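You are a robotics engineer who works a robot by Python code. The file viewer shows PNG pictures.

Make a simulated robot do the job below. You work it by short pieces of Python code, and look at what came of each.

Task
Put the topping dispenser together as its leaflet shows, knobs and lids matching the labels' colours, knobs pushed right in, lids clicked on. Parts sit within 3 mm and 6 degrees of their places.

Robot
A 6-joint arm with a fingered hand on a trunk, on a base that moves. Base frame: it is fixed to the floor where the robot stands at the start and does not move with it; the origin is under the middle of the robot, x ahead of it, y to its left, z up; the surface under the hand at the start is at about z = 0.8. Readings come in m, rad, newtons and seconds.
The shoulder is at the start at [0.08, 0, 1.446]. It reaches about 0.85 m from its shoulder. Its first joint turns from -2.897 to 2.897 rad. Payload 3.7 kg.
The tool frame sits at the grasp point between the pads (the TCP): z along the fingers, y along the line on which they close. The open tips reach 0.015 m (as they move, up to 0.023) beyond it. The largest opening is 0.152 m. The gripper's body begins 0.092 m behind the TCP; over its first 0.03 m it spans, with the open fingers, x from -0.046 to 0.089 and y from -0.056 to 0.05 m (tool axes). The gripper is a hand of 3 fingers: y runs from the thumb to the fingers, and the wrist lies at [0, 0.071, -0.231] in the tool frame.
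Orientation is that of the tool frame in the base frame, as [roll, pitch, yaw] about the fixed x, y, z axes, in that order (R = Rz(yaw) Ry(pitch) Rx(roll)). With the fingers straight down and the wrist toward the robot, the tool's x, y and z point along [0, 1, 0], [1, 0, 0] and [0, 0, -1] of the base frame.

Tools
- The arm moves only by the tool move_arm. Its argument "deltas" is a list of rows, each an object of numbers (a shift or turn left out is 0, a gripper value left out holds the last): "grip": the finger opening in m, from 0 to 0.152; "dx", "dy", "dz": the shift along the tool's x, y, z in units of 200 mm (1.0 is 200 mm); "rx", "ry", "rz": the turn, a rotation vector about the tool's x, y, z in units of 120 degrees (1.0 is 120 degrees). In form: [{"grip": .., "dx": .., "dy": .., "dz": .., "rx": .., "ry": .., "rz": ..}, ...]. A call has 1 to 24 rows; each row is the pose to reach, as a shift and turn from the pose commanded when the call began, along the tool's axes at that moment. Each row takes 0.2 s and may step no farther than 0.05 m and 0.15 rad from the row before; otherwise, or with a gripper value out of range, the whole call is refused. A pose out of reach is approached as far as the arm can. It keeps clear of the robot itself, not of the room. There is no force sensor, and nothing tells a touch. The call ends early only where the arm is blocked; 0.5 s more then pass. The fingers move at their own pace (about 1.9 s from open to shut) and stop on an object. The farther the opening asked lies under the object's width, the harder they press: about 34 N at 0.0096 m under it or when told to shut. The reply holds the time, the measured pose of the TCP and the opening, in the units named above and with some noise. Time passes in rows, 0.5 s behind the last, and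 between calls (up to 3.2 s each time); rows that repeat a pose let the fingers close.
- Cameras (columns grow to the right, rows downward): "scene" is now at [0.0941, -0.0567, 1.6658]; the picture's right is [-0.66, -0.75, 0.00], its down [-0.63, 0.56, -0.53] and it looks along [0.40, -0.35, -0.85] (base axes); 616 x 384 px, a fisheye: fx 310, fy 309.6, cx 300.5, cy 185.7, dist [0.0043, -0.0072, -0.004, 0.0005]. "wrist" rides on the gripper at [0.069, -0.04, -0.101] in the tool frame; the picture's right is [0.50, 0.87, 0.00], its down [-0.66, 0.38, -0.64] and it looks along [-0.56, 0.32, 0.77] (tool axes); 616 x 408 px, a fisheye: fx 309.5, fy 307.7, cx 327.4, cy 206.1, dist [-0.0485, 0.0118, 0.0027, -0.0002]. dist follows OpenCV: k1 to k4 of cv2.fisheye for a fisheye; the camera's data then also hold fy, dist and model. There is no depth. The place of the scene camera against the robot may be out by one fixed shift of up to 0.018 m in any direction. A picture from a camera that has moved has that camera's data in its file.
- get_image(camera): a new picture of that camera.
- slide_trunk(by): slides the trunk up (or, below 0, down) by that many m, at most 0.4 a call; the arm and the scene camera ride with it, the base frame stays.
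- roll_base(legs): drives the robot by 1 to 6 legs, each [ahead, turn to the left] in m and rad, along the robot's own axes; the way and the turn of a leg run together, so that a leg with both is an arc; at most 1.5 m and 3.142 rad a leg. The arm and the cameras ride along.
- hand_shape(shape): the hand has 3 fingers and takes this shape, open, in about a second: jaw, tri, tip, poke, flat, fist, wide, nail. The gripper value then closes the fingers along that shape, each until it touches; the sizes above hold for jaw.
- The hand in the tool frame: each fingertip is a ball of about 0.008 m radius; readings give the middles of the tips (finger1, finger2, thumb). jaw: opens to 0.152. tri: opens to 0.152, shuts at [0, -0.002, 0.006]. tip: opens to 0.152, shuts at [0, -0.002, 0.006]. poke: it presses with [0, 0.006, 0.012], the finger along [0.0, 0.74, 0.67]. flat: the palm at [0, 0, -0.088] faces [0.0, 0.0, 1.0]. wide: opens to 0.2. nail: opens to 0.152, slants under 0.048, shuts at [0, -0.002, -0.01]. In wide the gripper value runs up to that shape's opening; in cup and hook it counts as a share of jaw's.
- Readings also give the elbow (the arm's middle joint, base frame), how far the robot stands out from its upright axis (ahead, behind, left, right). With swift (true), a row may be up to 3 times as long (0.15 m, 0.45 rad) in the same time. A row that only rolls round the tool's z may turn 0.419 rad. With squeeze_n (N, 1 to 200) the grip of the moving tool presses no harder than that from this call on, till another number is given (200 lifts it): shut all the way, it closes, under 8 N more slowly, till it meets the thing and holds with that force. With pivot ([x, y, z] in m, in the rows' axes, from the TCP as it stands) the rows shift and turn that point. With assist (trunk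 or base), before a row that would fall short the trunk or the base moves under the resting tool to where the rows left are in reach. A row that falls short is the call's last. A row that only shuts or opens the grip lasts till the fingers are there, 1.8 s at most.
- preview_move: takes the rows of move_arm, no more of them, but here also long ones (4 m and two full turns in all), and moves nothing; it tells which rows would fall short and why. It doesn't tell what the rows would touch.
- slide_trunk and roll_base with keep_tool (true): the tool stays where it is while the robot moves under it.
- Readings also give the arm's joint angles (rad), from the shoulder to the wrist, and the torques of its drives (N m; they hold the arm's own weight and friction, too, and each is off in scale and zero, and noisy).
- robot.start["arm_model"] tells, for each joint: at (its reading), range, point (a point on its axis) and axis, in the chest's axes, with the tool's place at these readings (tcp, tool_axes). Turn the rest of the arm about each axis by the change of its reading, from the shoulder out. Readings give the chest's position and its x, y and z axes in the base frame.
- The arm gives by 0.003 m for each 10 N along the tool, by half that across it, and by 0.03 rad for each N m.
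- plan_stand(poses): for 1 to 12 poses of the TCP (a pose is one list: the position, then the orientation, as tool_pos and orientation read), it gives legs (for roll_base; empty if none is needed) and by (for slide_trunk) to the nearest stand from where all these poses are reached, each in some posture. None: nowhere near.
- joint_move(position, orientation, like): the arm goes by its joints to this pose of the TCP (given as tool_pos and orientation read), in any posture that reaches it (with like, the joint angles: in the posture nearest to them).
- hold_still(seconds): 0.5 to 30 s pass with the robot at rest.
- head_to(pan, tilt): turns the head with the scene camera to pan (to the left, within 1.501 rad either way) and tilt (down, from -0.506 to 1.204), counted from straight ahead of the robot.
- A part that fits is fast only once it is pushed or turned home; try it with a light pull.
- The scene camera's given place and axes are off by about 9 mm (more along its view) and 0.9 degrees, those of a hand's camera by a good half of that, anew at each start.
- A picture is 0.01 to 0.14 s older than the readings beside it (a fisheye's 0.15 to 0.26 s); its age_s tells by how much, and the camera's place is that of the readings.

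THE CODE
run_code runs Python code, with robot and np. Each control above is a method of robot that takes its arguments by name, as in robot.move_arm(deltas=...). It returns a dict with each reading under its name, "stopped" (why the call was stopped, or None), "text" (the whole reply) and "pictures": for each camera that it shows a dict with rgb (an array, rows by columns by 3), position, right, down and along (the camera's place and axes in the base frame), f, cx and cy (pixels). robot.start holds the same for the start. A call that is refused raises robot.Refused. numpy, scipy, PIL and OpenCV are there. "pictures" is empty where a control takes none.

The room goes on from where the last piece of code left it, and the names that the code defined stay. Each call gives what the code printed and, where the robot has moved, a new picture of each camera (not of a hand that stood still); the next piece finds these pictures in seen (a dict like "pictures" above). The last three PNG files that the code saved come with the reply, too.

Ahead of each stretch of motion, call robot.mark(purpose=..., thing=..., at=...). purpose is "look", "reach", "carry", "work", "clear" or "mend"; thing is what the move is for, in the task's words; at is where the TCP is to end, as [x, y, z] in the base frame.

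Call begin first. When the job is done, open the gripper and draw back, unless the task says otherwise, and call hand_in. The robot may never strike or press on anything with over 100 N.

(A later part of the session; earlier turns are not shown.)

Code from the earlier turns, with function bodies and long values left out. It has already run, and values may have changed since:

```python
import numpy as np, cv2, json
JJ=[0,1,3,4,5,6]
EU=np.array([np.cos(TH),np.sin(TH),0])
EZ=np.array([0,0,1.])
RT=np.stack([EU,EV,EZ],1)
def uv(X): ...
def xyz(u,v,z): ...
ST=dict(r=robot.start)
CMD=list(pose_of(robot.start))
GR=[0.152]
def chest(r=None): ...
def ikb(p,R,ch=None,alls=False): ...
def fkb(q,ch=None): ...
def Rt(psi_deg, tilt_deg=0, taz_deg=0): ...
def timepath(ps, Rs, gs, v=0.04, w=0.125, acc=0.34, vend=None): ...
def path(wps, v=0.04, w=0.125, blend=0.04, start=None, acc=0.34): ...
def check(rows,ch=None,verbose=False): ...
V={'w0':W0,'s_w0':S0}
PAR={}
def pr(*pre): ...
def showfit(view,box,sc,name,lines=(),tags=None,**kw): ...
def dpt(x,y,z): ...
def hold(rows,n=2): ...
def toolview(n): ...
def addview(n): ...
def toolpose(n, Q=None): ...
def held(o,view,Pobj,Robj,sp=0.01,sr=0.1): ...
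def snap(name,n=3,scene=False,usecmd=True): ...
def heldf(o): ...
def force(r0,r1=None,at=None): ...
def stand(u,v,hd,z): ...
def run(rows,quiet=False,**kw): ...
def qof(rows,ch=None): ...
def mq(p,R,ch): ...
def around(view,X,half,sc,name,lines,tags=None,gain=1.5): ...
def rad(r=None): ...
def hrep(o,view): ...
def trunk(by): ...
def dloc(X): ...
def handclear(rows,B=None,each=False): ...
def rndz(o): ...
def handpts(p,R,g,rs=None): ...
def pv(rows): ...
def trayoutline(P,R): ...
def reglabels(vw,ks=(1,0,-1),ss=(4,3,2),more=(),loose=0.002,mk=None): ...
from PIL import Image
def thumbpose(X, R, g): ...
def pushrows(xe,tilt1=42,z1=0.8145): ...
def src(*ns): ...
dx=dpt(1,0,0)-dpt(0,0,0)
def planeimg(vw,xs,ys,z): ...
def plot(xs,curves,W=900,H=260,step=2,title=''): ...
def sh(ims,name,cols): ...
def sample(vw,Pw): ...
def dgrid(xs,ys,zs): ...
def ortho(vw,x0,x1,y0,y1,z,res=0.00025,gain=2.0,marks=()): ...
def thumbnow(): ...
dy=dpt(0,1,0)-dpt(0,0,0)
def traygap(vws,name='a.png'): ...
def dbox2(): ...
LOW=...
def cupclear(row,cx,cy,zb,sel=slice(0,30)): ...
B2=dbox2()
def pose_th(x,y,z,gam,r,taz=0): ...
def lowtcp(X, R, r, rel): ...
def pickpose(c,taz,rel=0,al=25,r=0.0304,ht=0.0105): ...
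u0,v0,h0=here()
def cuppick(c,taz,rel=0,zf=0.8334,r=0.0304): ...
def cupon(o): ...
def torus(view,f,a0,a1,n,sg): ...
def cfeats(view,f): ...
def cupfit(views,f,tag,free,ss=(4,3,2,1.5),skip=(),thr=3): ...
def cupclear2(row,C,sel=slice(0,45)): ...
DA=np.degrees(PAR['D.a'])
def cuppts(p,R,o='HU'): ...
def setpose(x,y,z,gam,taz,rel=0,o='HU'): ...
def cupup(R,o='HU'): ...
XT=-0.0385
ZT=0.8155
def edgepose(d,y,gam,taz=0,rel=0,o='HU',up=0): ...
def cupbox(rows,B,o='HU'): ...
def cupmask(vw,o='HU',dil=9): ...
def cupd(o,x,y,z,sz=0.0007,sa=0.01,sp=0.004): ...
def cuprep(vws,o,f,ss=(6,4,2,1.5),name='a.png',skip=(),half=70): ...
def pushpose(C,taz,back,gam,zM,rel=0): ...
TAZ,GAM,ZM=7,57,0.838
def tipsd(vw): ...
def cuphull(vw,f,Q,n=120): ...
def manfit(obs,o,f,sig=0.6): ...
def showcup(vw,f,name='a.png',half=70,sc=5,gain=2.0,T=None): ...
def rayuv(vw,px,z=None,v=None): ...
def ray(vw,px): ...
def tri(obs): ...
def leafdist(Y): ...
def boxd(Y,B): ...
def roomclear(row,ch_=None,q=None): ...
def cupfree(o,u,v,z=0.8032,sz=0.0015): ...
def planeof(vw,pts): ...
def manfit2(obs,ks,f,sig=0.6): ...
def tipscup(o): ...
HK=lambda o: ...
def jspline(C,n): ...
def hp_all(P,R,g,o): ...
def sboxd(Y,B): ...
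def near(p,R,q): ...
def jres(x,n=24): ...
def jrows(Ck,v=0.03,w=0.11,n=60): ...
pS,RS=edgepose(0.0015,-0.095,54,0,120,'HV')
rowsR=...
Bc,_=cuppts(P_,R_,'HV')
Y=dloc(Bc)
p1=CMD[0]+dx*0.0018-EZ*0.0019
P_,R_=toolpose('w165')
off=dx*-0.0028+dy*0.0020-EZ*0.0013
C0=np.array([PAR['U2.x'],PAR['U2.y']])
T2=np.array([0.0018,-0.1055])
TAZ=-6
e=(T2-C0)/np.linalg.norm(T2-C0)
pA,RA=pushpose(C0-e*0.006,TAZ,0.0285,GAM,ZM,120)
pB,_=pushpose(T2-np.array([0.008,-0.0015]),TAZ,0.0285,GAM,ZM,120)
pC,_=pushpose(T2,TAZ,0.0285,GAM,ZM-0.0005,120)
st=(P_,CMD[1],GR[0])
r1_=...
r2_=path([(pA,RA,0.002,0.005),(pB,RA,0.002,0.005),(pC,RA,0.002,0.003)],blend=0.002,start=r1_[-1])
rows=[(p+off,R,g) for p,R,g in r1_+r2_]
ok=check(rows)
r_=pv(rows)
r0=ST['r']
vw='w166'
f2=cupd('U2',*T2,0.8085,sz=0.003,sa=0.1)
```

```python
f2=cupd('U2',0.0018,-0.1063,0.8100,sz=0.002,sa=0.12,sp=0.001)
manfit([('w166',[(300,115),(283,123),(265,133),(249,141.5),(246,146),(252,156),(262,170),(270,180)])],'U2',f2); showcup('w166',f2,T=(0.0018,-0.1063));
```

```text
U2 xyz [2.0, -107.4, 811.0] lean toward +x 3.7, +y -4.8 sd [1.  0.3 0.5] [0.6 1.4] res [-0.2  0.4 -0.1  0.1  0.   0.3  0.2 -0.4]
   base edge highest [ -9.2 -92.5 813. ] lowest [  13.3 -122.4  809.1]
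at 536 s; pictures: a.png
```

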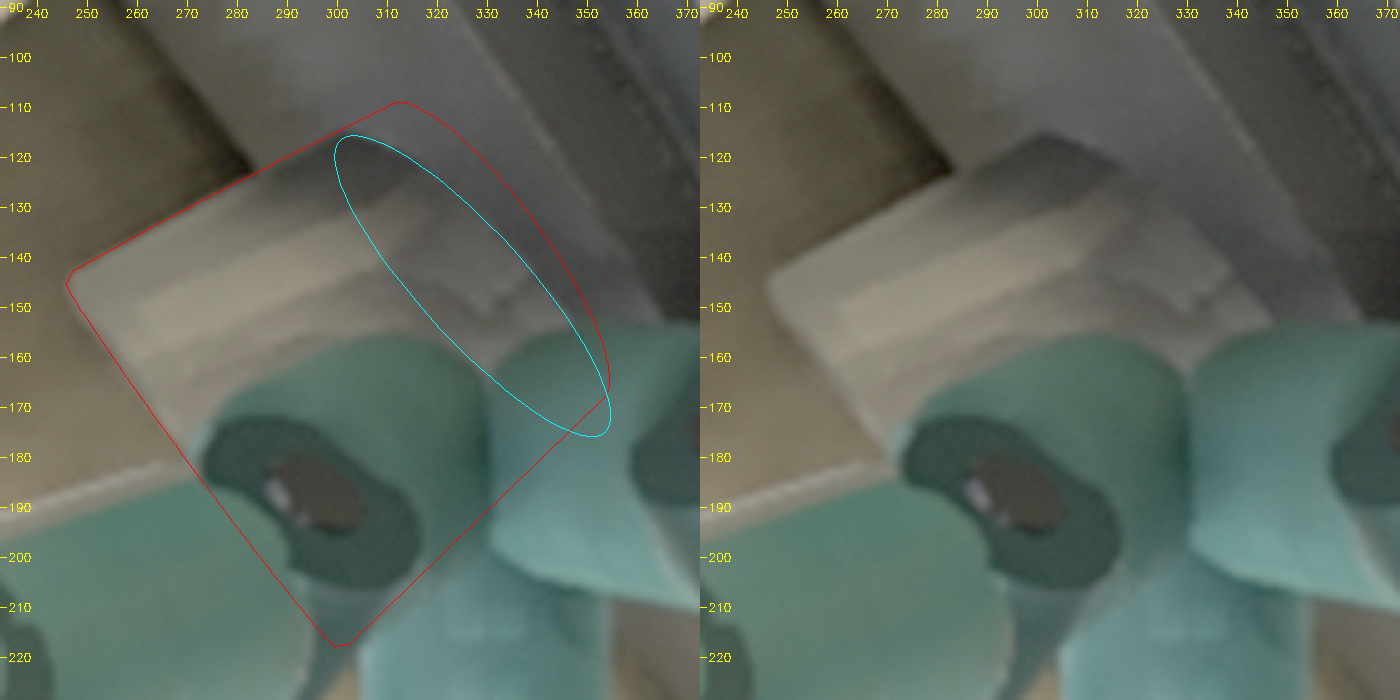

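```python
p0=CMD[0].copy()
rows=path([(p0-dx*0.018+EZ*0.003,None,0.002,0.012),(p0-dx*0.050+EZ*0.020,Rt(120+DA-12,54,DA-8),0.056,0.02)],blend=0.01)
print(handclear([(p-off,R,g) for p,R,g in rows],B2),handclear([(p-off,R,g) for p,R,g in rows],LOW),[round(cupclear((p-off,R,g),*T2,0.8087,slice(0,45)),1) for p,R,g in rows]); assert check(rows)
robot.mark(purpose='clear',thing='steel cup',at=rows[-1][0].tolist())
run(hold(rows,1))
vw='w167'; snap(vw); addview(vw); reglabels(vw,loose=0.002)
f2=cupd('U2',0.0018,-0.1063,0.8087,sz=0.001,sa=0.03,sp=0.001); cuprep([vw],'U2',f2,ss=(4,3,2,1.5),name='b.png',skip=('bot',),half=55); showcup(vw,f2,T=(0.0018,-0.1063),half=55,sc=7);
```

```text
((11.6, 39, 1), 0) ((2.7, 0, 0), 0) [0.1, 4.5, 12.2, 24.6, 36.9, 44.6, 47.2]
rows 7 min margin 0.35 max joint step 0.14 lowest elbow 1.04 end q [ 1.81  0.05  1.37 -1.75  0.6  -0.67]
t 538.5 uvz [ 0.5965 -0.4861  0.8547] psi 97.2 zdir [ 0.8   -0.124 -0.587] w 0.0563 stopped None
   meas-cmd mm [ 1.8 -2.7 -1.2] deg [-0.06 -0.03 -0.31] q [1.812, 0.052, 0.0, 1.367, -1.745, 0.592, -0.67] tq [0.3, 7.44, -0.26, 4.86, 0.61, -0.01, -0.03] chest z 1.3791
   tips [[0.0309, 0.0185, 0.0063], [-0.0313, 0.0179, 0.0062], [-0.0003, -0.0358, 0.0071]]
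rms 0.73 n 70
w167.t0=0.6(0.4)  w167.t1=-1.3(0.1)  w167.t2=0.9(0.1)
rms 1.11 n 35
U2 xyz [ 8.000e-01 -1.082e+02  8.080e+02] lean toward +x 0.7, +y -0.2 sd [0.7 0.3 0.2 6.9 5.2]
at 538 s; pictures: scene, wrist, b.png, a.png
```

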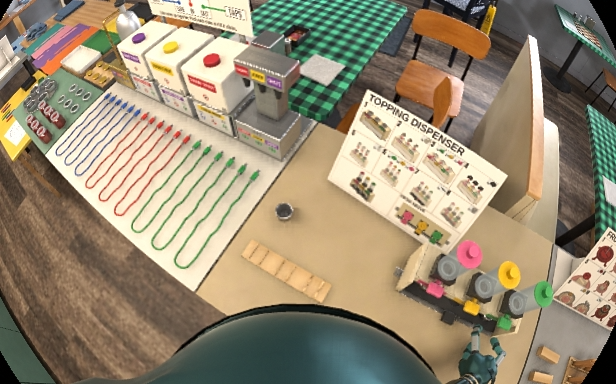

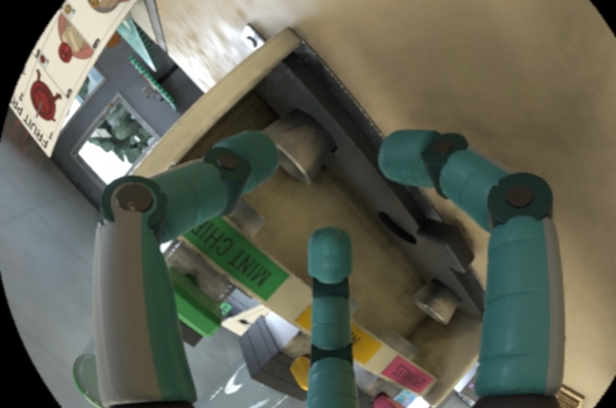

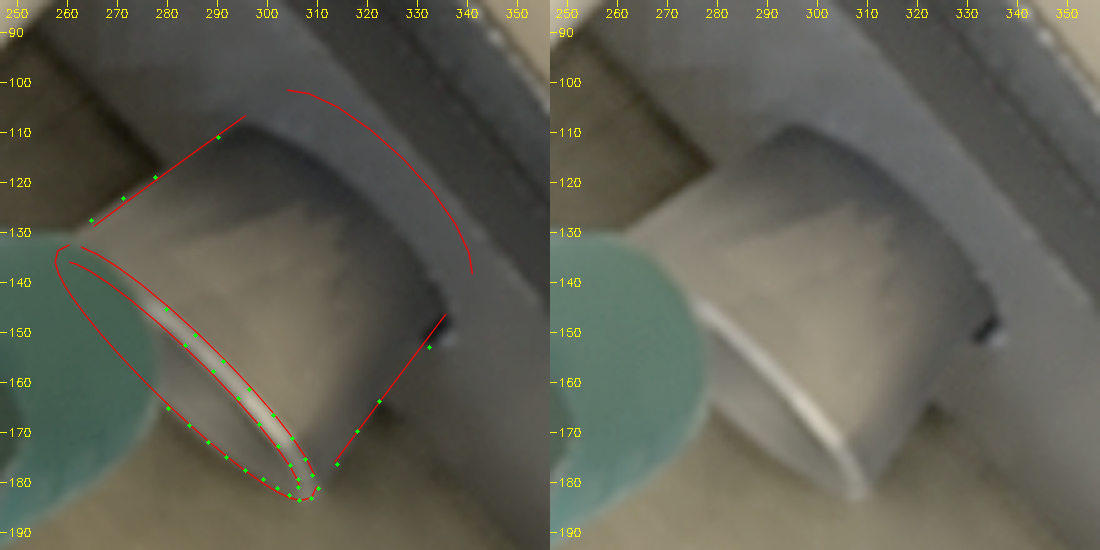

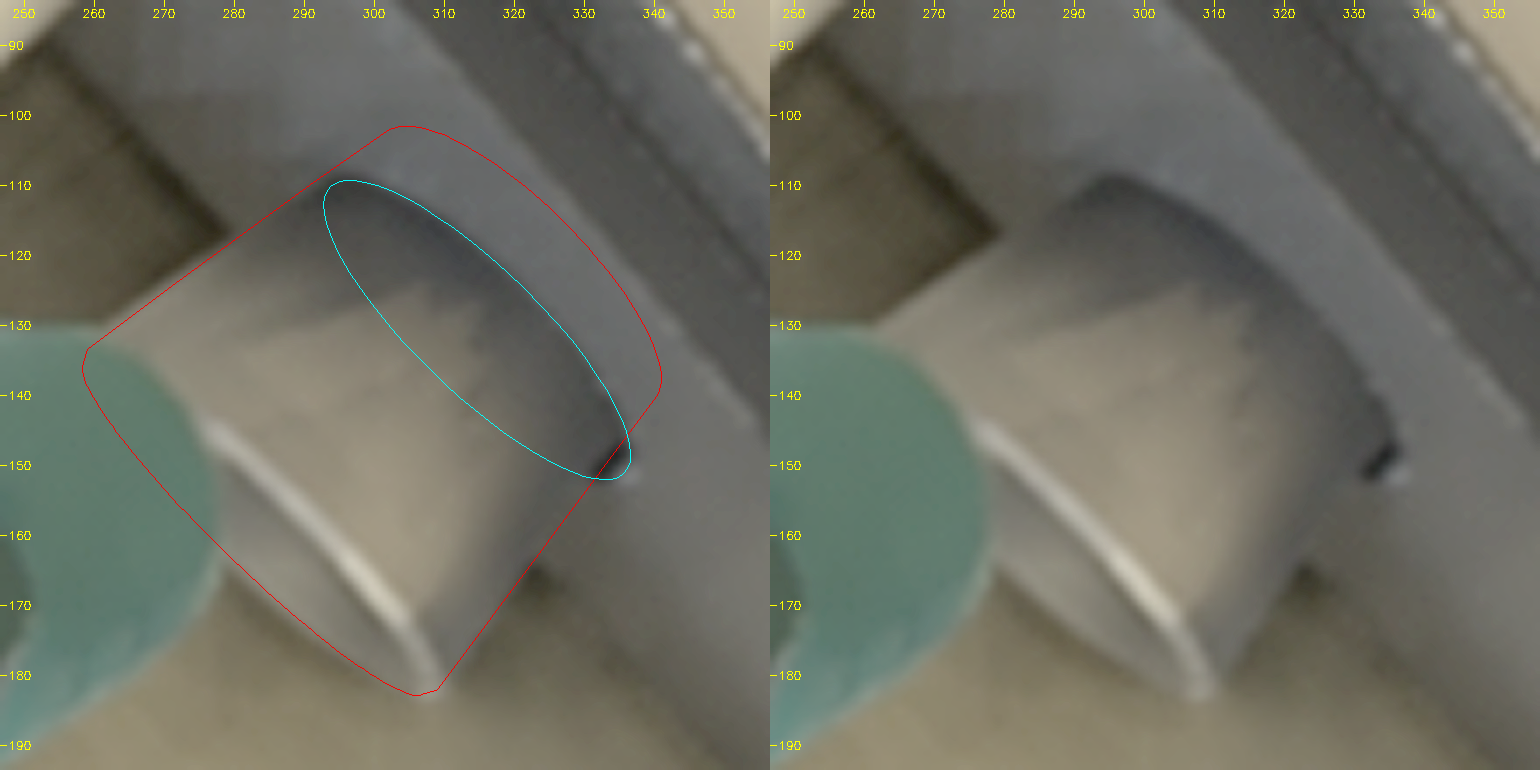

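```python
ch3=chest(); C2=(0.6765,0.155)
print([(t,mq(*cuppick(C2,t),ch3),mq(cuppick(C2,t)[0]-cuppick(C2,t)[1][:,2]*0.05,cuppick(C2,t)[1],ch3)) for t in range(-30,91,15)])
for gam in(38,41,44,47):
    p,R=setpose(-0.065,-0.002,0.8216,gam,0,0,'HU'); print(gam,cupup(R,'HU').round(),handclear([(p,R,0.043)],B2)[0],handclear([(p,R,0.056)],B2)[0],handclear([(p,R,0.056)],LOW)[0],mq(p,R,ch3))
for p,R in ((xyz(0.575,-0.18,0.89),Rt(3,37,3)),(xyz(0.575,-0.18,0.89),Rt(-15,30,-15)),(xyz(0.575,-0.18,0.87),Rt(-15,30,-15)),(xyz(0.645,-0.05,0.89),Rt(18,30,18))):
    print([(q[JJ].round(2).tolist(),round(float(m),2)) for q,m in ikb(p,R,ch3,True) if abs(q[0])<2 and q[5]<0])
```

```text
[(-30, 0.19, 0.03), (-15, 0.11, -0.06), (0, 0.04, -0.13), (15, -0.01, -0.19), (30, -0.03, -0.22), (45, -0.03, -0.22), (60, -0.0, -0.19), (75, 0.05, -0.13), (90, 0.12, -0.05)]
38 15.0 (10.7, 6, 2) (8.3, 4, 2) (5.0, 30, 1) 0.16
41 18.0 (13.4, 19, 2) (10.8, 19, 2) (4.9, 30, 1) 0.2
44 21.0 (16.1, 19, 2) (13.6, 19, 2) (4.8, 30, 1) 0.24
47 24.0 (18.8, 3, 2) (16.1, 18, 2) (4.7, 30, 1) 0.28
[([0.99, -0.34, 2.31, -0.03, -2.02, -0.63], -0.01)]
[([0.83, -0.27, 2.3, -0.03, -2.2, -0.16], -0.19)]
[([0.83, -0.29, 2.23, -0.03, -2.12, -0.15], -0.11)]
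[([0.33, -0.1, 2.15, -0.05, -2.22, -0.24], -0.21)]
at 538 s; pictures: none, as the robot has not moved
```

```python
qn=np.array(ST['r']['joint angles'])[JJ]
def nearq(p,R,q,ch_=None): return min(ikb(p,R,ch_,True),key=lambda s:np.abs(s[0][JJ]-q).sum())[0][JJ]
qB=nearq(xyz(0.655,-0.05,0.865),Rt(85,20,5),np.array([0.1,-0.1,2.1,-0.6,-1.9,-1.3])); print(qB.round(2))
Ck=[qn,[1.80,-0.07,1.55,-1.42,0.38,-1.05],[1.66,-0.19,1.66,-1.17,0.12,-1.52],[1.47,-0.27,1.77,-1.15,-0.17,-1.58],[1.27,-0.32,1.92,-1.06,-0.58,-1.68],[1.02,-0.34,2.10,-0.88,-1.12,-1.78],[0.70,-0.32,2.17,-0.80,-1.60,-1.66],[0.36,-0.24,2.15,-0.72,-1.82,-1.48],qB]
Qk=jspline(np.array(Ck),120); ps=[];Rs=[]
for qq in Qk:
    q=np.zeros(7); q[JJ]=qq; P,R,J=fkb(q,chest()); ps.append(P); Rs.append(R)
ps=np.array(ps); ps+=np.linspace(1,0,120)[:,None]**8*(CMD[0]-ps[0])
for w_ in(0.10,0.11,0.12,0.13):
    rr=timepath(ps,Rs,[0.056]*120,v=0.045,w=w_); print(w_,len(rr),handclear(rr,B2),handclear(rr,LOW)); pv(rr)
print(np.round(qof(rr)[:,JJ],2)[::2]); print([uv(x[0]).round(3).tolist() for x in rr[::2]])
```

```text
[ 0.01 -0.11  2.   -0.75 -1.87 -1.18]
0.1 22 ((11.0, 24, 0), 15) ((13.0, 0, 3), 0)
preview: every row is in reach
fingertips at the last pose, as now bent (base frame): [[0.595, -0.214, 0.85], [0.649, -0.236, 0.871], [0.602, -0.275, 0.857]]
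0.11 21 ((11.7, 24, 0), 14) ((13.1, 0, 3), 0)
preview: every row is in reach
fingertips at the last pose, as now bent (base frame): [[0.595, -0.214, 0.85], [0.649, -0.236, 0.871], [0.602, -0.275, 0.857]]
0.12 20 ((11.6, 24, 0), 13) ((13.3, 0, 3), 0)
preview: every row is in reach
fingertips at the last pose, as now bent (base frame): [[0.595, -0.214, 0.85], [0.649, -0.236, 0.871], [0.602, -0.275, 0.857]]
0.13 19 ((10.8, 24, 0), 12) ((13.6, 0, 3), 0)
preview: every row is in reach
fingertips at the last pose, as now bent (base frame): [[0.595, -0.214, 0.85], [0.649, -0.236, 0.871], [0.602, -0.275, 0.857]]
[[ 1.81  0.04  1.39 -1.73  0.58 -0.69]
 [ 1.8  -0.03  1.48 -1.55  0.46 -0.91]
 [ 1.7  -0.15  1.62 -1.28  0.21 -1.32]
 [ 1.43 -0.28  1.8  -1.13 -0.25 -1.6 ]
 [ 1.17 -0.33  1.99 -0.99 -0.79 -1.72]
 [ 0.92 -0.33  2.11 -0.86 -1.25 -1.73]
 [ 0.64 -0.3   2.15 -0.79 -1.6  -1.62]
 [ 0.35 -0.23  2.12 -0.74 -1.78 -1.45]
 [ 0.1  -0.14  2.04 -0.74 -1.85 -1.25]
 [ 0.01 -0.11  2.   -0.75 -1.87 -1.18]]
[[0.594, -0.485, 0.859], [0.584, -0.496, 0.88], [0.564, -0.492, 0.89], [0.554, -0.443, 0.874], [0.542, -0.392, 0.878], [0.546, -0.317, 0.871], [0.567, -0.231, 0.865], [0.606, -0.15, 0.864], [0.643, -0.078, 0.864], [0.655, -0.05, 0.865]]
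at 538 s; pictures: scene, wrist
```

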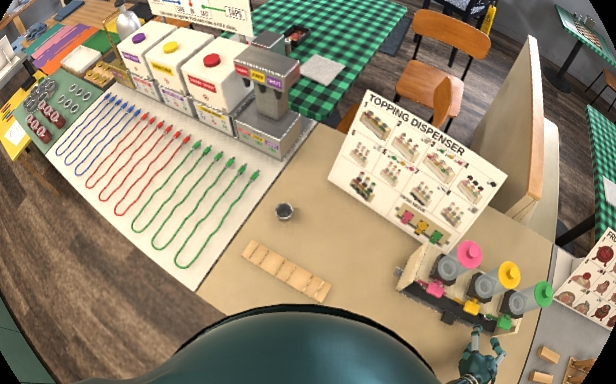

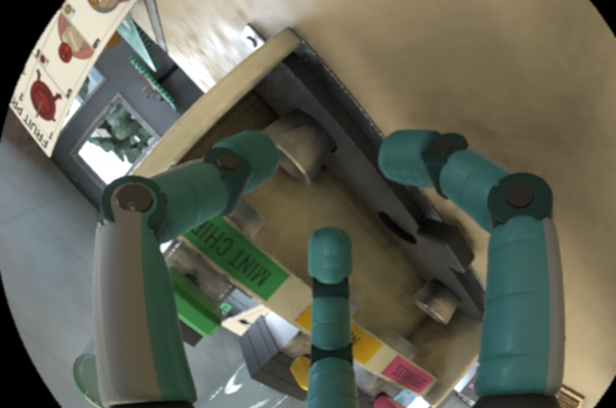

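```python
Ck[5]=[1.02,-0.34,2.11,-0.90,-1.14,-1.86]; Ck[6]=[0.68,-0.32,2.19,-0.86,-1.66,-1.86]; Ck[7]=[0.28,-0.24,2.18,-0.82,-1.87,-1.62]
Qk=jspline(np.array(Ck),120); ps=[];Rs=[]
for qq in Qk:
    q=np.zeros(7); q[JJ]=qq; P,R,J=fkb(q,chest()); ps.append(P); Rs.append(R)
ps=np.array(ps); ps+=np.linspace(1,0,120)[:,None]**8*(CMD[0]-ps[0])
rr=timepath(ps,Rs,[0.056]*120,v=0.045,w=0.11); print(len(rr),handclear(rr,B2),min((handpts(*x)[0][:,2]-handpts(*x)[1]).min() for x in rr[8:])); r_=pv(rr)
ch4=stand(u0,v0,h0,1.473); up_=1.473-chest()[0][2]
print([(t,mq(*cuppick(C2,t),ch4),mq(cuppick(C2,t)[0]-cuppick(C2,t)[1][:,2]*0.05,cuppick(C2,t)[1],ch4)) for t in range(-30,91,15)])
pG,RG=cuppick(C2,10); pre=pG-RG[:,2]*0.05
rb=path([(xyz(0.655,0.08,0.92),Rt(35,30,10),0.056,0.04),(pre,RG,0.056,0.03)],start=(rr[-1][0]+EZ*up_,rr[-1][1],0.056),blend=0.05); ok=check(rb,ch4); print(np.round(qof(rb,ch4)[:,JJ],2)[::3])
```

```text
21 ((27.9, 30, 1), 0) 0.8417990426012266
preview: every row is in reach
fingertips at the last pose, as now bent (base frame): [[0.595, -0.214, 0.85], [0.649, -0.236, 0.871], [0.602, -0.275, 0.857]]
[(-30, 0.57, 0.38), (-15, 0.49, 0.29), (0, 0.42, 0.21), (15, 0.37, 0.16), (30, 0.35, 0.13), (45, 0.35, 0.13), (60, 0.38, 0.16), (75, 0.43, 0.22), (90, 0.5, 0.3)]
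3 [ 0.655  -0.0061  0.9457] [-0.08 -0.05  1.91 -0.6  -2.01 -0.78] m 0.00 elbow [ 0.36 -0.08  1.13] wrist [0.59 0.04 1.17]
4 [0.655  0.0116 0.9405] [-0.11 -0.03  1.88 -0.53 -2.04 -0.62] m -0.03 elbow [ 0.37 -0.08  1.13] wrist [0.59 0.06 1.17]
5 [0.655  0.0293 0.9352] [-0.14 -0.01  1.84 -0.45 -2.05 -0.44] m -0.04 elbow [ 0.37 -0.07  1.13] wrist [0.59 0.07 1.16]
6 [0.655  0.0471 0.9296] [-0.17  0.01  1.8  -0.36 -2.05 -0.27] m -0.04 elbow [ 0.38 -0.07  1.13] wrist [0.59 0.08 1.16]
7 [0.6549 0.0653 0.9231] [-0.2   0.03  1.76 -0.27 -2.04 -0.09] m -0.03 elbow [ 0.38 -0.06  1.13] wrist [0.59 0.09 1.16]
8 [0.6548 0.0839 0.9155] [-0.23  0.06  1.7  -0.18 -2.01  0.08] m -0.01 elbow [ 0.39 -0.06  1.13] wrist [0.6  0.1  1.15]
rows 14 min margin -0.04 max joint step 0.18 lowest elbow 1.13 end q [-0.27  0.21  1.39  0.14 -1.84  0.55]
[[ 0.01 -0.1   1.99 -0.74 -1.88 -1.16]
 [-0.08 -0.05  1.91 -0.6  -2.01 -0.78]
 [-0.17  0.01  1.8  -0.36 -2.05 -0.27]
 [-0.25  0.1   1.63 -0.09 -1.98  0.23]
 [-0.27  0.2   1.4   0.13 -1.85  0.53]]
at 538 s; pictures: scene, wrist
```

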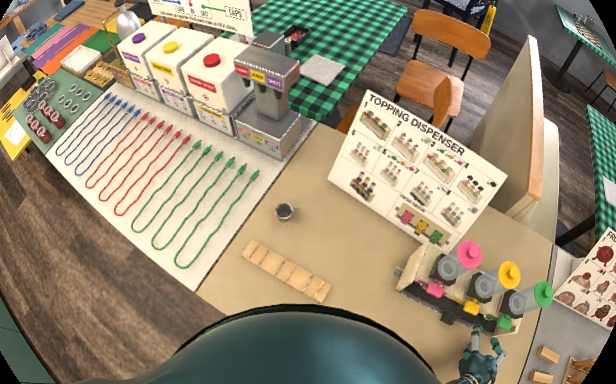

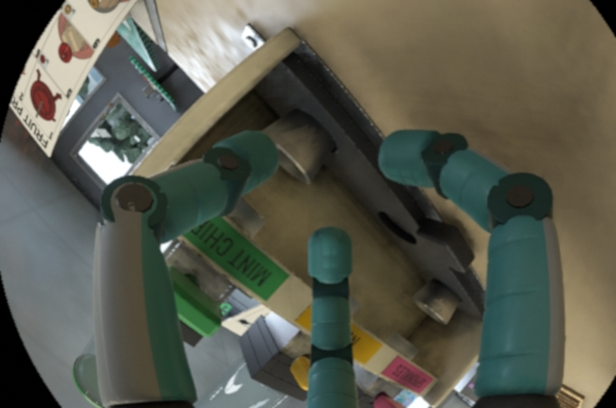

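```python
pG,RG=cuppick(C2,20); pre=pG-RG[:,2]*0.05
def legB(start=None): return path([(xyz(0.655,0.03,0.90),Rt(55,28,15),0.056,0.04),(xyz(0.655,0.11,0.888),Rt(28,27,20),0.056,0.04),(pre,RG,0.056,0.03)],start=start,blend=0.04)
rb=legB((rr[-1][0]+EZ*up_,rr[-1][1],0.056)); ok=check(rb,ch4); print(min(cupclear2(x,xyz(*C2,0.803)) for x in rb))
assert ok
robot.mark(purpose='reach',thing='steel cup',at=pG.tolist())
run(rr); assert ST['r']['joint angles'][5]<0
trunk(up_); rb=legB(); assert check(rb); r_=pv(rb); assert 'every row' in r_['text']
run(rb); vw='w168'; snap(vw); addview(vw)
g2=cupfree('k2',*C2,z=0.8027,sz=0.0007)
around(vw,g2(PAR,0.,0.,0.02),65,6,'a.png',list(cfeats(vw,g2).values()),tags=[],gain=1.0);
```

```text
rows 13 min margin 0.08 max joint step 0.17 lowest elbow 1.13 end q [-0.25  0.2   1.4   0.09 -1.86  0.35]
28.2
t 543.1 uvz [ 0.6584 -0.051   0.8657] psi 85.6 zdir [ 0.34   0.031 -0.94 ] w 0.0574 stopped None
   meas-cmd mm [ 3.3 -0.9  0.7] deg [ 0.08  0.03 -0.02] q [0.021, -0.099, 0.0, 1.993, -0.744, -1.864, -1.187] tq [0.55, 4.03, -0.27, 4.71, -0.48, 0.21, -0.03] chest z 1.3791
   tips [[0.0319, 0.0177, 0.0056], [-0.0319, 0.0179, 0.0058], [-0.0003, -0.0358, 0.0071]]
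t 544.8 uvz [ 0.6586 -0.0514  0.9594] psi 85.6 zdir [ 0.34   0.033 -0.94 ] w 0.0574 stopped None
   meas-cmd mm [ 3.6 -1.4  0.5] deg [0.19 0.07 0.01] q [0.021, -0.099, 0.0, 1.991, -0.744, -1.862, -1.187] tq [0.08, 4.59, -0.27, 4.7, -0.69, 0.08, -0.05] chest z 1.4722
   tips [[0.0319, 0.0177, 0.0056], [-0.0319, 0.0179, 0.0058], [-0.0003, -0.0358, 0.0071]]
rows 13 min margin 0.08 max joint step 0.17 lowest elbow 1.13 end q [-0.26  0.19  1.42  0.09 -1.87  0.35]
preview: every row is in reach
fingertips at the last pose, as now bent (base frame): [[0.689, -0.02, 0.88], [0.692, -0.084, 0.88], [0.642, -0.054, 0.858]]
t 547.6 uvz [0.6587 0.1461 0.8793] psi 20.1 zdir [ 0.383  0.136 -0.914] w 0.0574 stopped None
   meas-cmd mm [ 3.8 -1.   0.9] deg [-0.17 -0.04 -0.02] q [-0.244, 0.201, 0.0, 1.4, 0.089, -1.868, 0.337] tq [0.74, 8.56, -0.55, 4.41, 0.08, -0.22, -0.07] chest z 1.4722
   tips [[0.0319, 0.0177, 0.0056], [-0.0319, 0.0179, 0.0058], [-0.0003, -0.0358, 0.0071]]
at 548 s; pictures: scene, wrist, a.png
```

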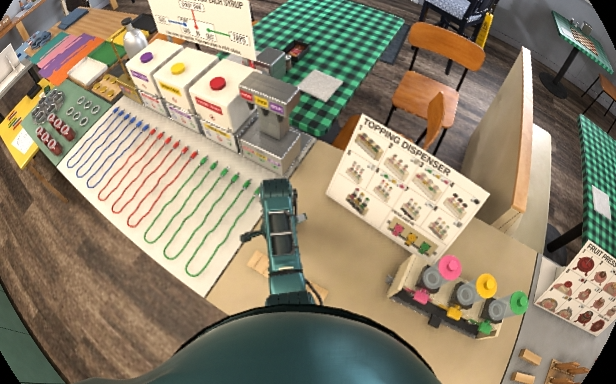

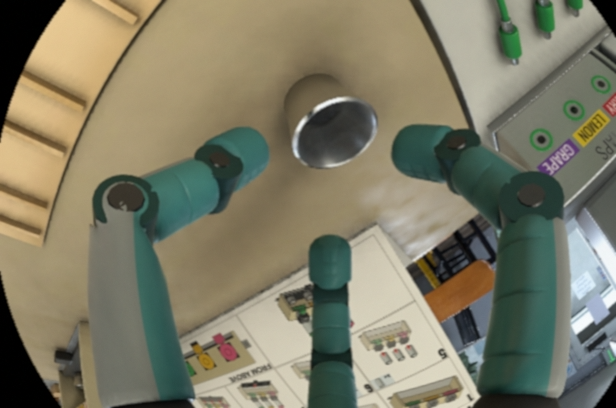

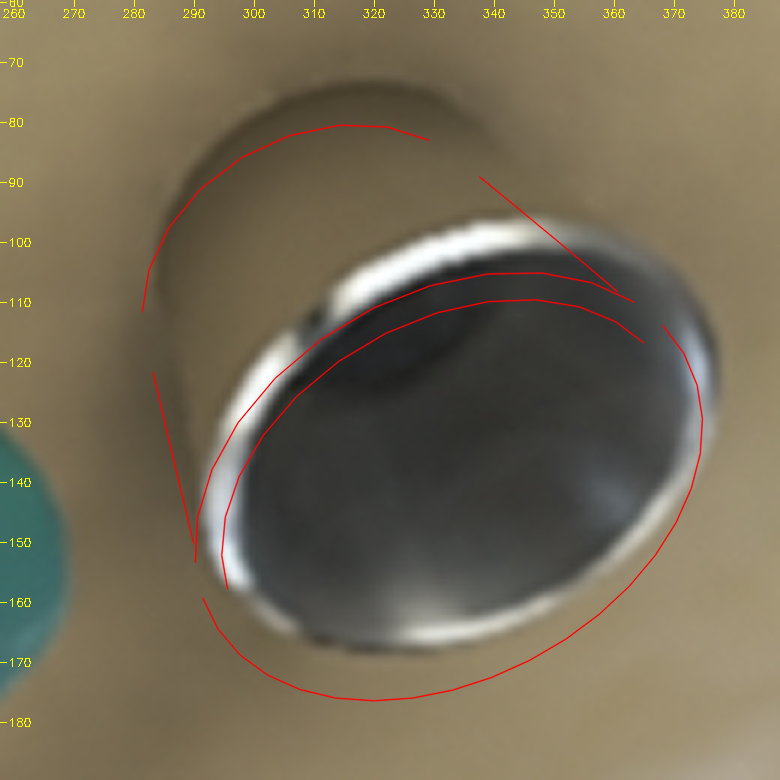

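```python
manfit2([('w168',[(318,73),(300,78),(288,91),(283.5,106),(287,127),(292.5,153),(300,162),(320,168.6),(345,163.5),(366,148),(377.3,123),(371,107),(335,79)])],['k2.u','k2.v','k2.w'],g2); pr('k2.')
c=(PAR['k2.u']-0.0008,PAR['k2.v']); 
P_,R_=toolpose('w168'); e0=P_-CMD[0]; print('view-cmd',uv(P_)-uv(CMD[0]))
pG,RG=cuppick(c,20,zf=0.8326); ee=e0*np.array([0.8,0.8,0.8]); pGc=pG-ee
rows=path([(pGc+EZ*0.002-RG[:,2]*0.030,RG,0.056,0.015),(pGc+EZ*0.002-RG[:,2]*0.010,RG,0.056,0.015),(pGc+EZ*0.002,RG,0.056,0.007)],blend=0.005)
C=xyz(*c,0.803); cl=[cupclear2((p+ee,R,g),C) for p,R,g in rows]; print(cl); assert min(cl)>2.5 and abs(c[0]-0.6765)<0.008 and abs(c[1]-0.155)<0.008
rows+=[(pGc+EZ*0.001,RG,0.047),(pGc,RG,0.038),(pGc,RG,0.038)]
assert check(rows); run(rows,squeeze_n=10); print(rad()*1000); vw='w169'; snap(vw); addview(vw); toolview(vw)
held('HW',vw,C,RT,sp=0.002,sr=(0.03,0.03,1e-5)); fW=heldf('HW')
cupfit(['t_'+vw],fW,'Hw',lambda n:n.startswith('HW.'),ss=(3,2,1.5)); hrep('HW',vw); tipscup('HW')
around('t_'+vw,fW(PAR,0.,0.,0.02),75,6,'a.png',list(cfeats('t_'+vw,fW).values()),tags=['Hw'],gain=1.0);
```

```text
res [ 0.1  0.2 -1.1 -0.9  0.3  1.4  0.4 -0.5 -0.5 -0.4  1.   0.2 -0.4]
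k2.u=673.6(0.0)  k2.v=158.8(0.0)  k2.w=802.7(0.0)
view-cmd [ 0.0031 -0.0003  0.0008]
[23.4, 18.7, 13.4, 5.1, 3.7, 4.6, 4.9]
rows 10 min margin 0.15 max joint step 0.09 lowest elbow 1.14 end q [-0.26  0.28  1.1   0.09 -1.65  0.33]
t 550.3 uvz [0.6713 0.1557 0.8316] psi 20.1 zdir [ 0.381  0.139 -0.914] w 0.0461 stopped None
   meas-cmd mm [ 3.5 -2.4  0.4] deg [-0.03  0.07  0.09] q [-0.244, 0.288, 0.0, 1.089, 0.086, -1.646, 0.314] tq [0.26, 9.53, -0.24, 4.14, 0.06, -0.22, -0.14] chest z 1.4722
   tips [[0.0262, 0.0149, 0.0054], [-0.0247, 0.0145, 0.0046], [0.0002, -0.0275, 0.0048]]
[30.14050431 28.64157817 27.50072726]
rms 1.05 n 27
HW tool t [  0.2 -12.1  28.1] r [-0.3  3.1  0. ] sd [0.2 0.2 0.3 4.1 4.1 0. ] at [0.6706 0.1569 0.8009] up [3.1 0.3] yaw -0.0
tips radial,h [[29.9, 32.1], [27.7, 33.3], [24.2, 13.8]]
at 550 s; pictures: scene, wrist, a.png
```

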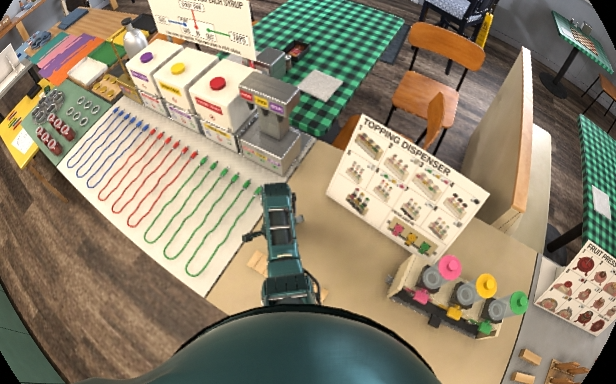

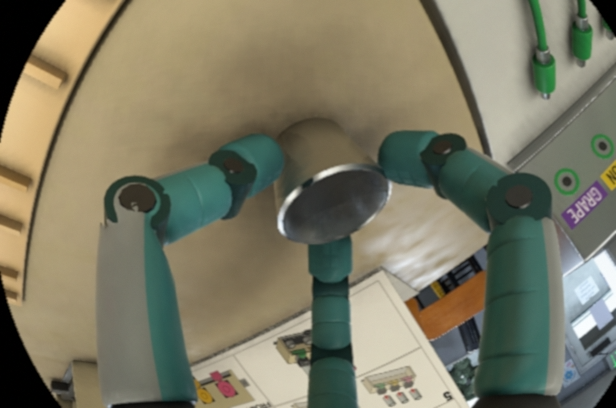

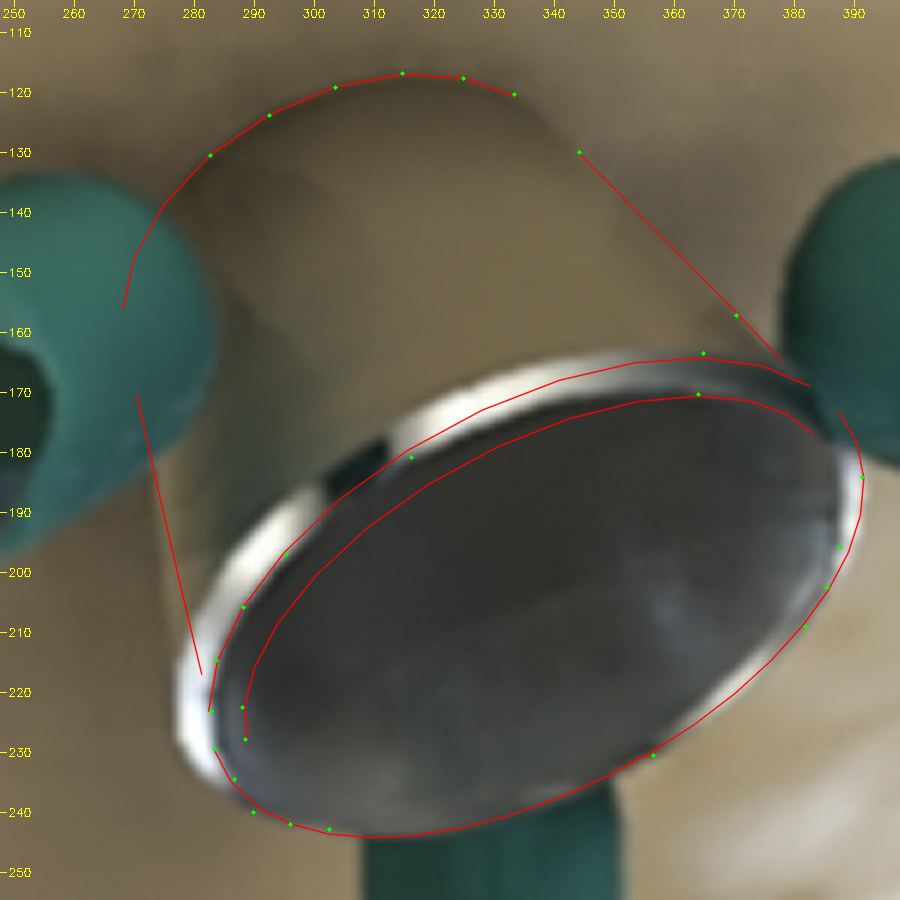

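```python
held('HW','w169',xyz(0.6715,0.157,0.8022),RT,sp=0.0015,sr=(0.012,0.012,1e-5))
manfit2([('t_w169',[(314.5,117),(292.5,123.7),(333,120.3),(344,130),(370,157),(391.3,186),(386,203),(367,223),(336,240),(310,244),(288,238),(277.5,224),(274.5,195)])],HK('HW'),fW); hrep('HW','w169'); tipscup('HW')
pS,RS=setpose(-0.0645,-0.002,0.8216,41,0,0,'HW'); print(cupup(RS,'HW'),handclear([(pS,RS,0.043)],B2),handclear([(pS,RS,0.056)],B2),handclear([(pS,RS,0.043)],LOW),handclear([(pS,RS,0.056)],LOW))
offv=dx*-0.003+dy*0.0025-EZ*0.001
pP=pS+offv-dx*0.008+EZ*0.009; g=0.035
W=[(CMD[0]+EZ*0.002,CMD[1],g,0.004),(CMD[0]+EZ*0.04-EU*0.005,CMD[1],g,0.02),(xyz(0.645,-0.04,0.895),Rt(14,33,14),g,0.045),(xyz(0.570,-0.17,0.895),Rt(2,36,2),g,0.045),(xyz(0.572,-0.32,0.885),Rt(DA,39,DA),g,0.04),(pP,RS,g,0.02)]
rows=path(W,blend=[0.001,0.03,0.06,0.05,0.04]); ok=check(rows); r_=pv(rows); print(handclear(rows,B2),handclear(rows[8:],LOW),qof(rows)[:,1].min(),cupbox(rows,np.vstack([B2,LOW]),'HW'))
assert ok and 'every row' in r_['text'] and handclear(rows,B2)[0][0]>12
robot.mark(purpose='carry',thing='steel cup',at=(pS+offv).tolist())
run(rows); print(rad()*1000)
vw='w170'; snap(vw); addview(vw); toolview(vw); reglabels(vw,loose=0.002,ss=(6,4,3,2)); tipsd(vw)
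P_,R_=toolpose(vw); Bc,Tc=cuppts(P_,R_,'HW'); Y=dloc(Bc); print('E',Y[Y[:,2].argmin()]*1000)
hb=np.array([dpt(x,y,0.8216) for x,y in((-0.0695,-0.0187),(-0.0695,0.0153),(-0.0385,0.0153),(-0.0385,-0.0187),(-0.0695,-0.0187))]); hb=np.vstack([np.linspace(hb[i],hb[i+1],8) for i in range(4)])
showfit(vw,(0,0,616,408),2,'a.png',[Bc,Tc,hb],tags=['Dm'],sharp=0.4,gain=1.3);
```

```text
res [-0.2 -0.5 -0.1 -0.4  0.1  1.5  0.1 -1.  -0.3 -0.4  0.3  1.3 -0.5]
HW tool t [  0.7 -11.7  27. ] r [ 0.6 -0.2  0. ] sd [0.2 0.2 0.3 4.1 4.1 0. ] at [0.6704 0.1574 0.802 ] up [-0.2 -0.6] yaw -0.0
tips radial,h [[30.2, 30.2], [29.3, 31.3], [23.4, 14.1]]
17.550958317425945 ((11.7, 19, 2), 0) ((9.1, 19, 2), 0) ((2.7, 30, 1), 0) ((3.1, 30, 1), 0)
rows 21 min margin 0.15 max joint step 0.23 lowest elbow 1.13 end q [ 1.47  0.13  1.36  0.01 -1.49 -1.04]
preview: every row is in reach
fingertips at the last pose, as now bent (base frame): [[0.5, -0.529, 0.869], [0.485, -0.577, 0.869], [0.461, -0.544, 0.841]]
((20.2, 18, 2), 20) ((15.9, 30, 1), 12) -0.3675103898533848 [0.0, 4.2, 19.8, 38.7, 44.0, 48.6, 53.2, 56.7, 58.4, 58.5, 58.1, 43.5, 37.6, 44.3, 45.1, 43.8, 29.7, 21.3, 14.7, 10.7, 9.3]
t 555.0 uvz [ 0.6186 -0.3841  0.8639] psi -0.4 zdir [ 0.656 -0.005 -0.755] w 0.0454 stopped None
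   meas-cmd mm [ 3.1 -0.   0.6] deg [-0.   -0.    0.02] q [1.461, 0.145, 0.0, 1.342, 0.014, -1.477, -1.028] tq [-0.35, 8.53, -0.36, 4.26, 0.09, 0.19, -0.01] chest z 1.4722
   tips [[0.0262, 0.0149, 0.0054], [-0.0256, 0.0137, 0.0062], [0.0002, -0.0275, 0.0048]]
[30.14050431 29.03532331 27.50072726]
rms 0.51 n 59
w170.t0=1.4(0.1)  w170.t1=-2.9(0.1)  w170.t2=0.3(0.1)
tips [[-47.1, 24.0, 869.8], [-47.4, -27.8, 868.5], [-79.5, -2.0, 842.5]] cmd-reg [-4.8  2.  -0.8]
E [-70.70503754  -1.49670013 830.44951541]
at 555 s; pictures: scene, wrist, a.png
```

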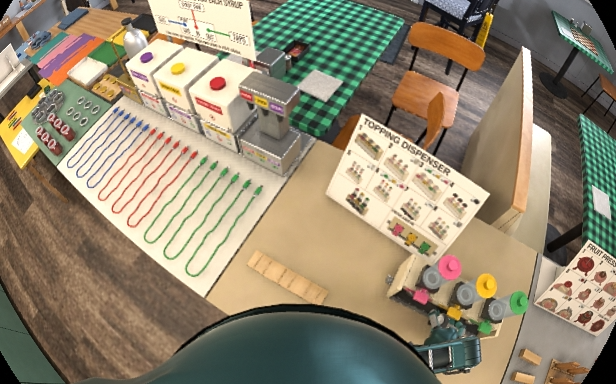

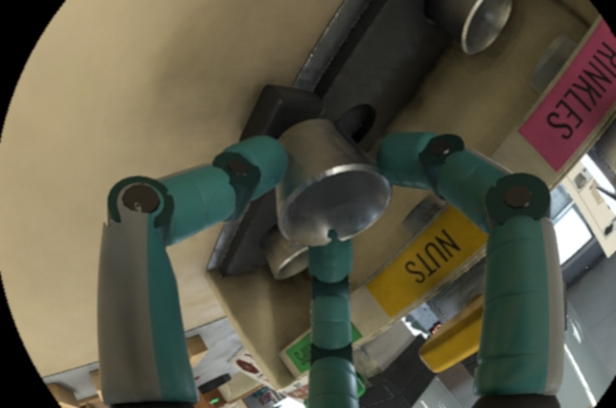

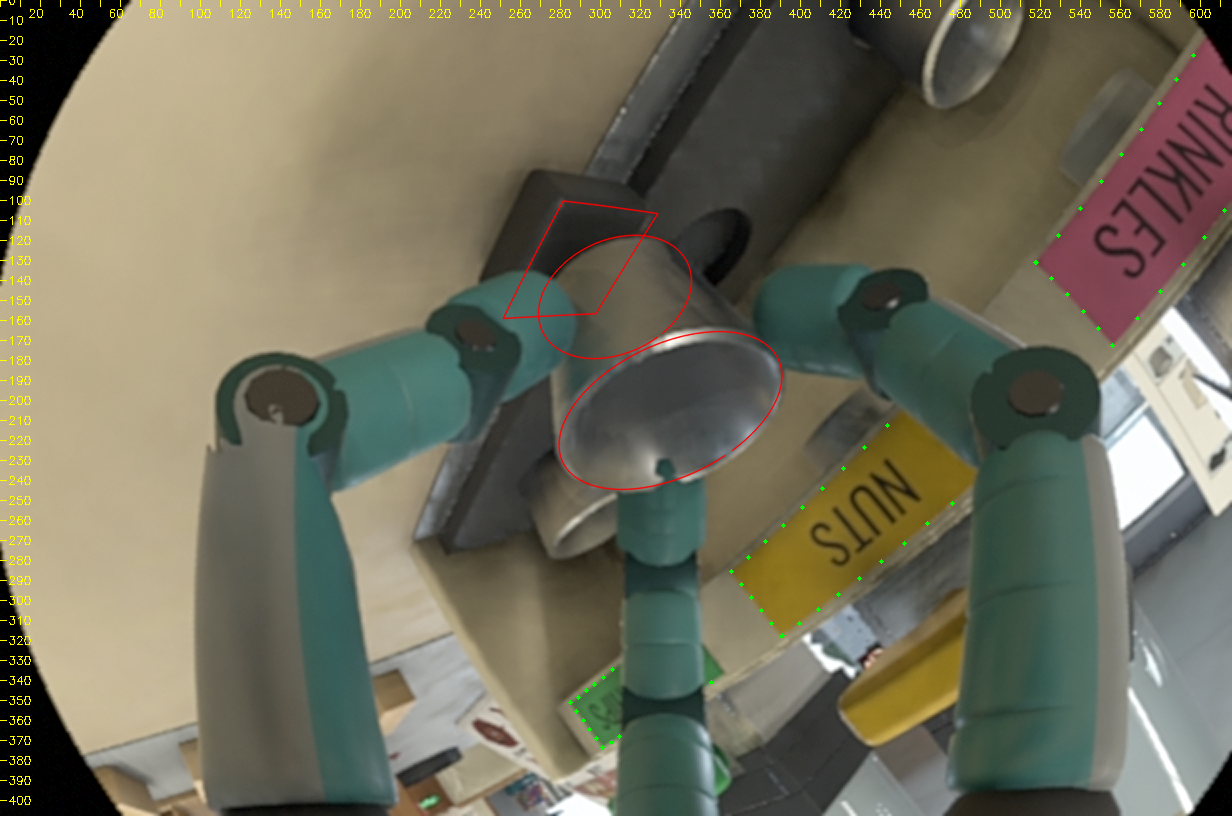

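```python
P_,R_=toolpose('w170'); off=CMD[0]-P_
pS,RS=setpose(-0.0660,-0.002,0.8218,41,0,0,'HW')
rowsR=path([(pS+EZ*0.004,RS,GR[0],0.005),(pS,RS,GR[0],0.003)],blend=0.002,start=(P_,CMD[1],GR[0]))
print(handclear(rowsR,B2),handclear(rowsR,LOW),cupbox(rowsR,LOW,'HW'))
off=off*0.7+(dx*-0.003+dy*0.0025-EZ*0.001)*0.3
rows=[(p+off,R,g_) for p,R,g_ in rowsR]; p1=rows[-1][0]; rows+=[(p1,RS,GR[0]),(p1,RS,0.043),(p1,RS,0.047),(p1,RS,0.051),(p1,RS,0.056)]
run(rows); print(rad()*1000)
vw='w171'; snap(vw); addview(vw); reglabels(vw,loose=0.002); tipsd(vw)
f0=cupd('U0',-0.048,-0.002,0.8216,sz=0.0004); cuprep([vw],'U0',f0,name='b.png')
Image.fromarray(V[vw]['rgb']).resize((1232,816),Image.LANCZOS).save('a.png')
```

```text
((13.2, 4, 2), 2) ((4.8, 30, 1), 5) [8.4, 6.8, 4.3, 1.9, 0.6, 0.2]
t 558.0 uvz [ 0.6238 -0.3864  0.8548] psi -0.3 zdir [ 0.656 -0.006 -0.755] w 0.0557 stopped None
   meas-cmd mm [ 3.1 -2.   0.2] deg [-0.11  0.    0.08] q [1.449, 0.166, 0.0, 1.281, 0.014, -1.436, -1.016] tq [0.28, 7.74, -0.48, 3.97, 0.06, 0.1, -0.06] chest z 1.4722
   tips [[0.0289, 0.0167, 0.0054], [-0.0306, 0.0171, 0.0053], [0.0001, -0.0346, 0.0059]]
[33.37813656 35.05381577 34.60014451]
rms 0.65 n 59
w171.t0=1.4(0.1)  w171.t1=-3.5(0.1)  w171.t2=0.1(0.1)
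tips [[-39.5, 24.9, 862.1], [-39.2, -34.6, 862.5], [-77.9, -4.0, 828.1]] cmd-reg [-5.8  3.4 -0.6]
rms 1.24 n 45
U0 xyz [-48.5  -4.9 821.7] lean toward +x 0.4, +y -0.5 sd [0.2 0.2 0.1 3.2 2.9]
at 558 s; pictures: scene, wrist, b.png, a.png
```

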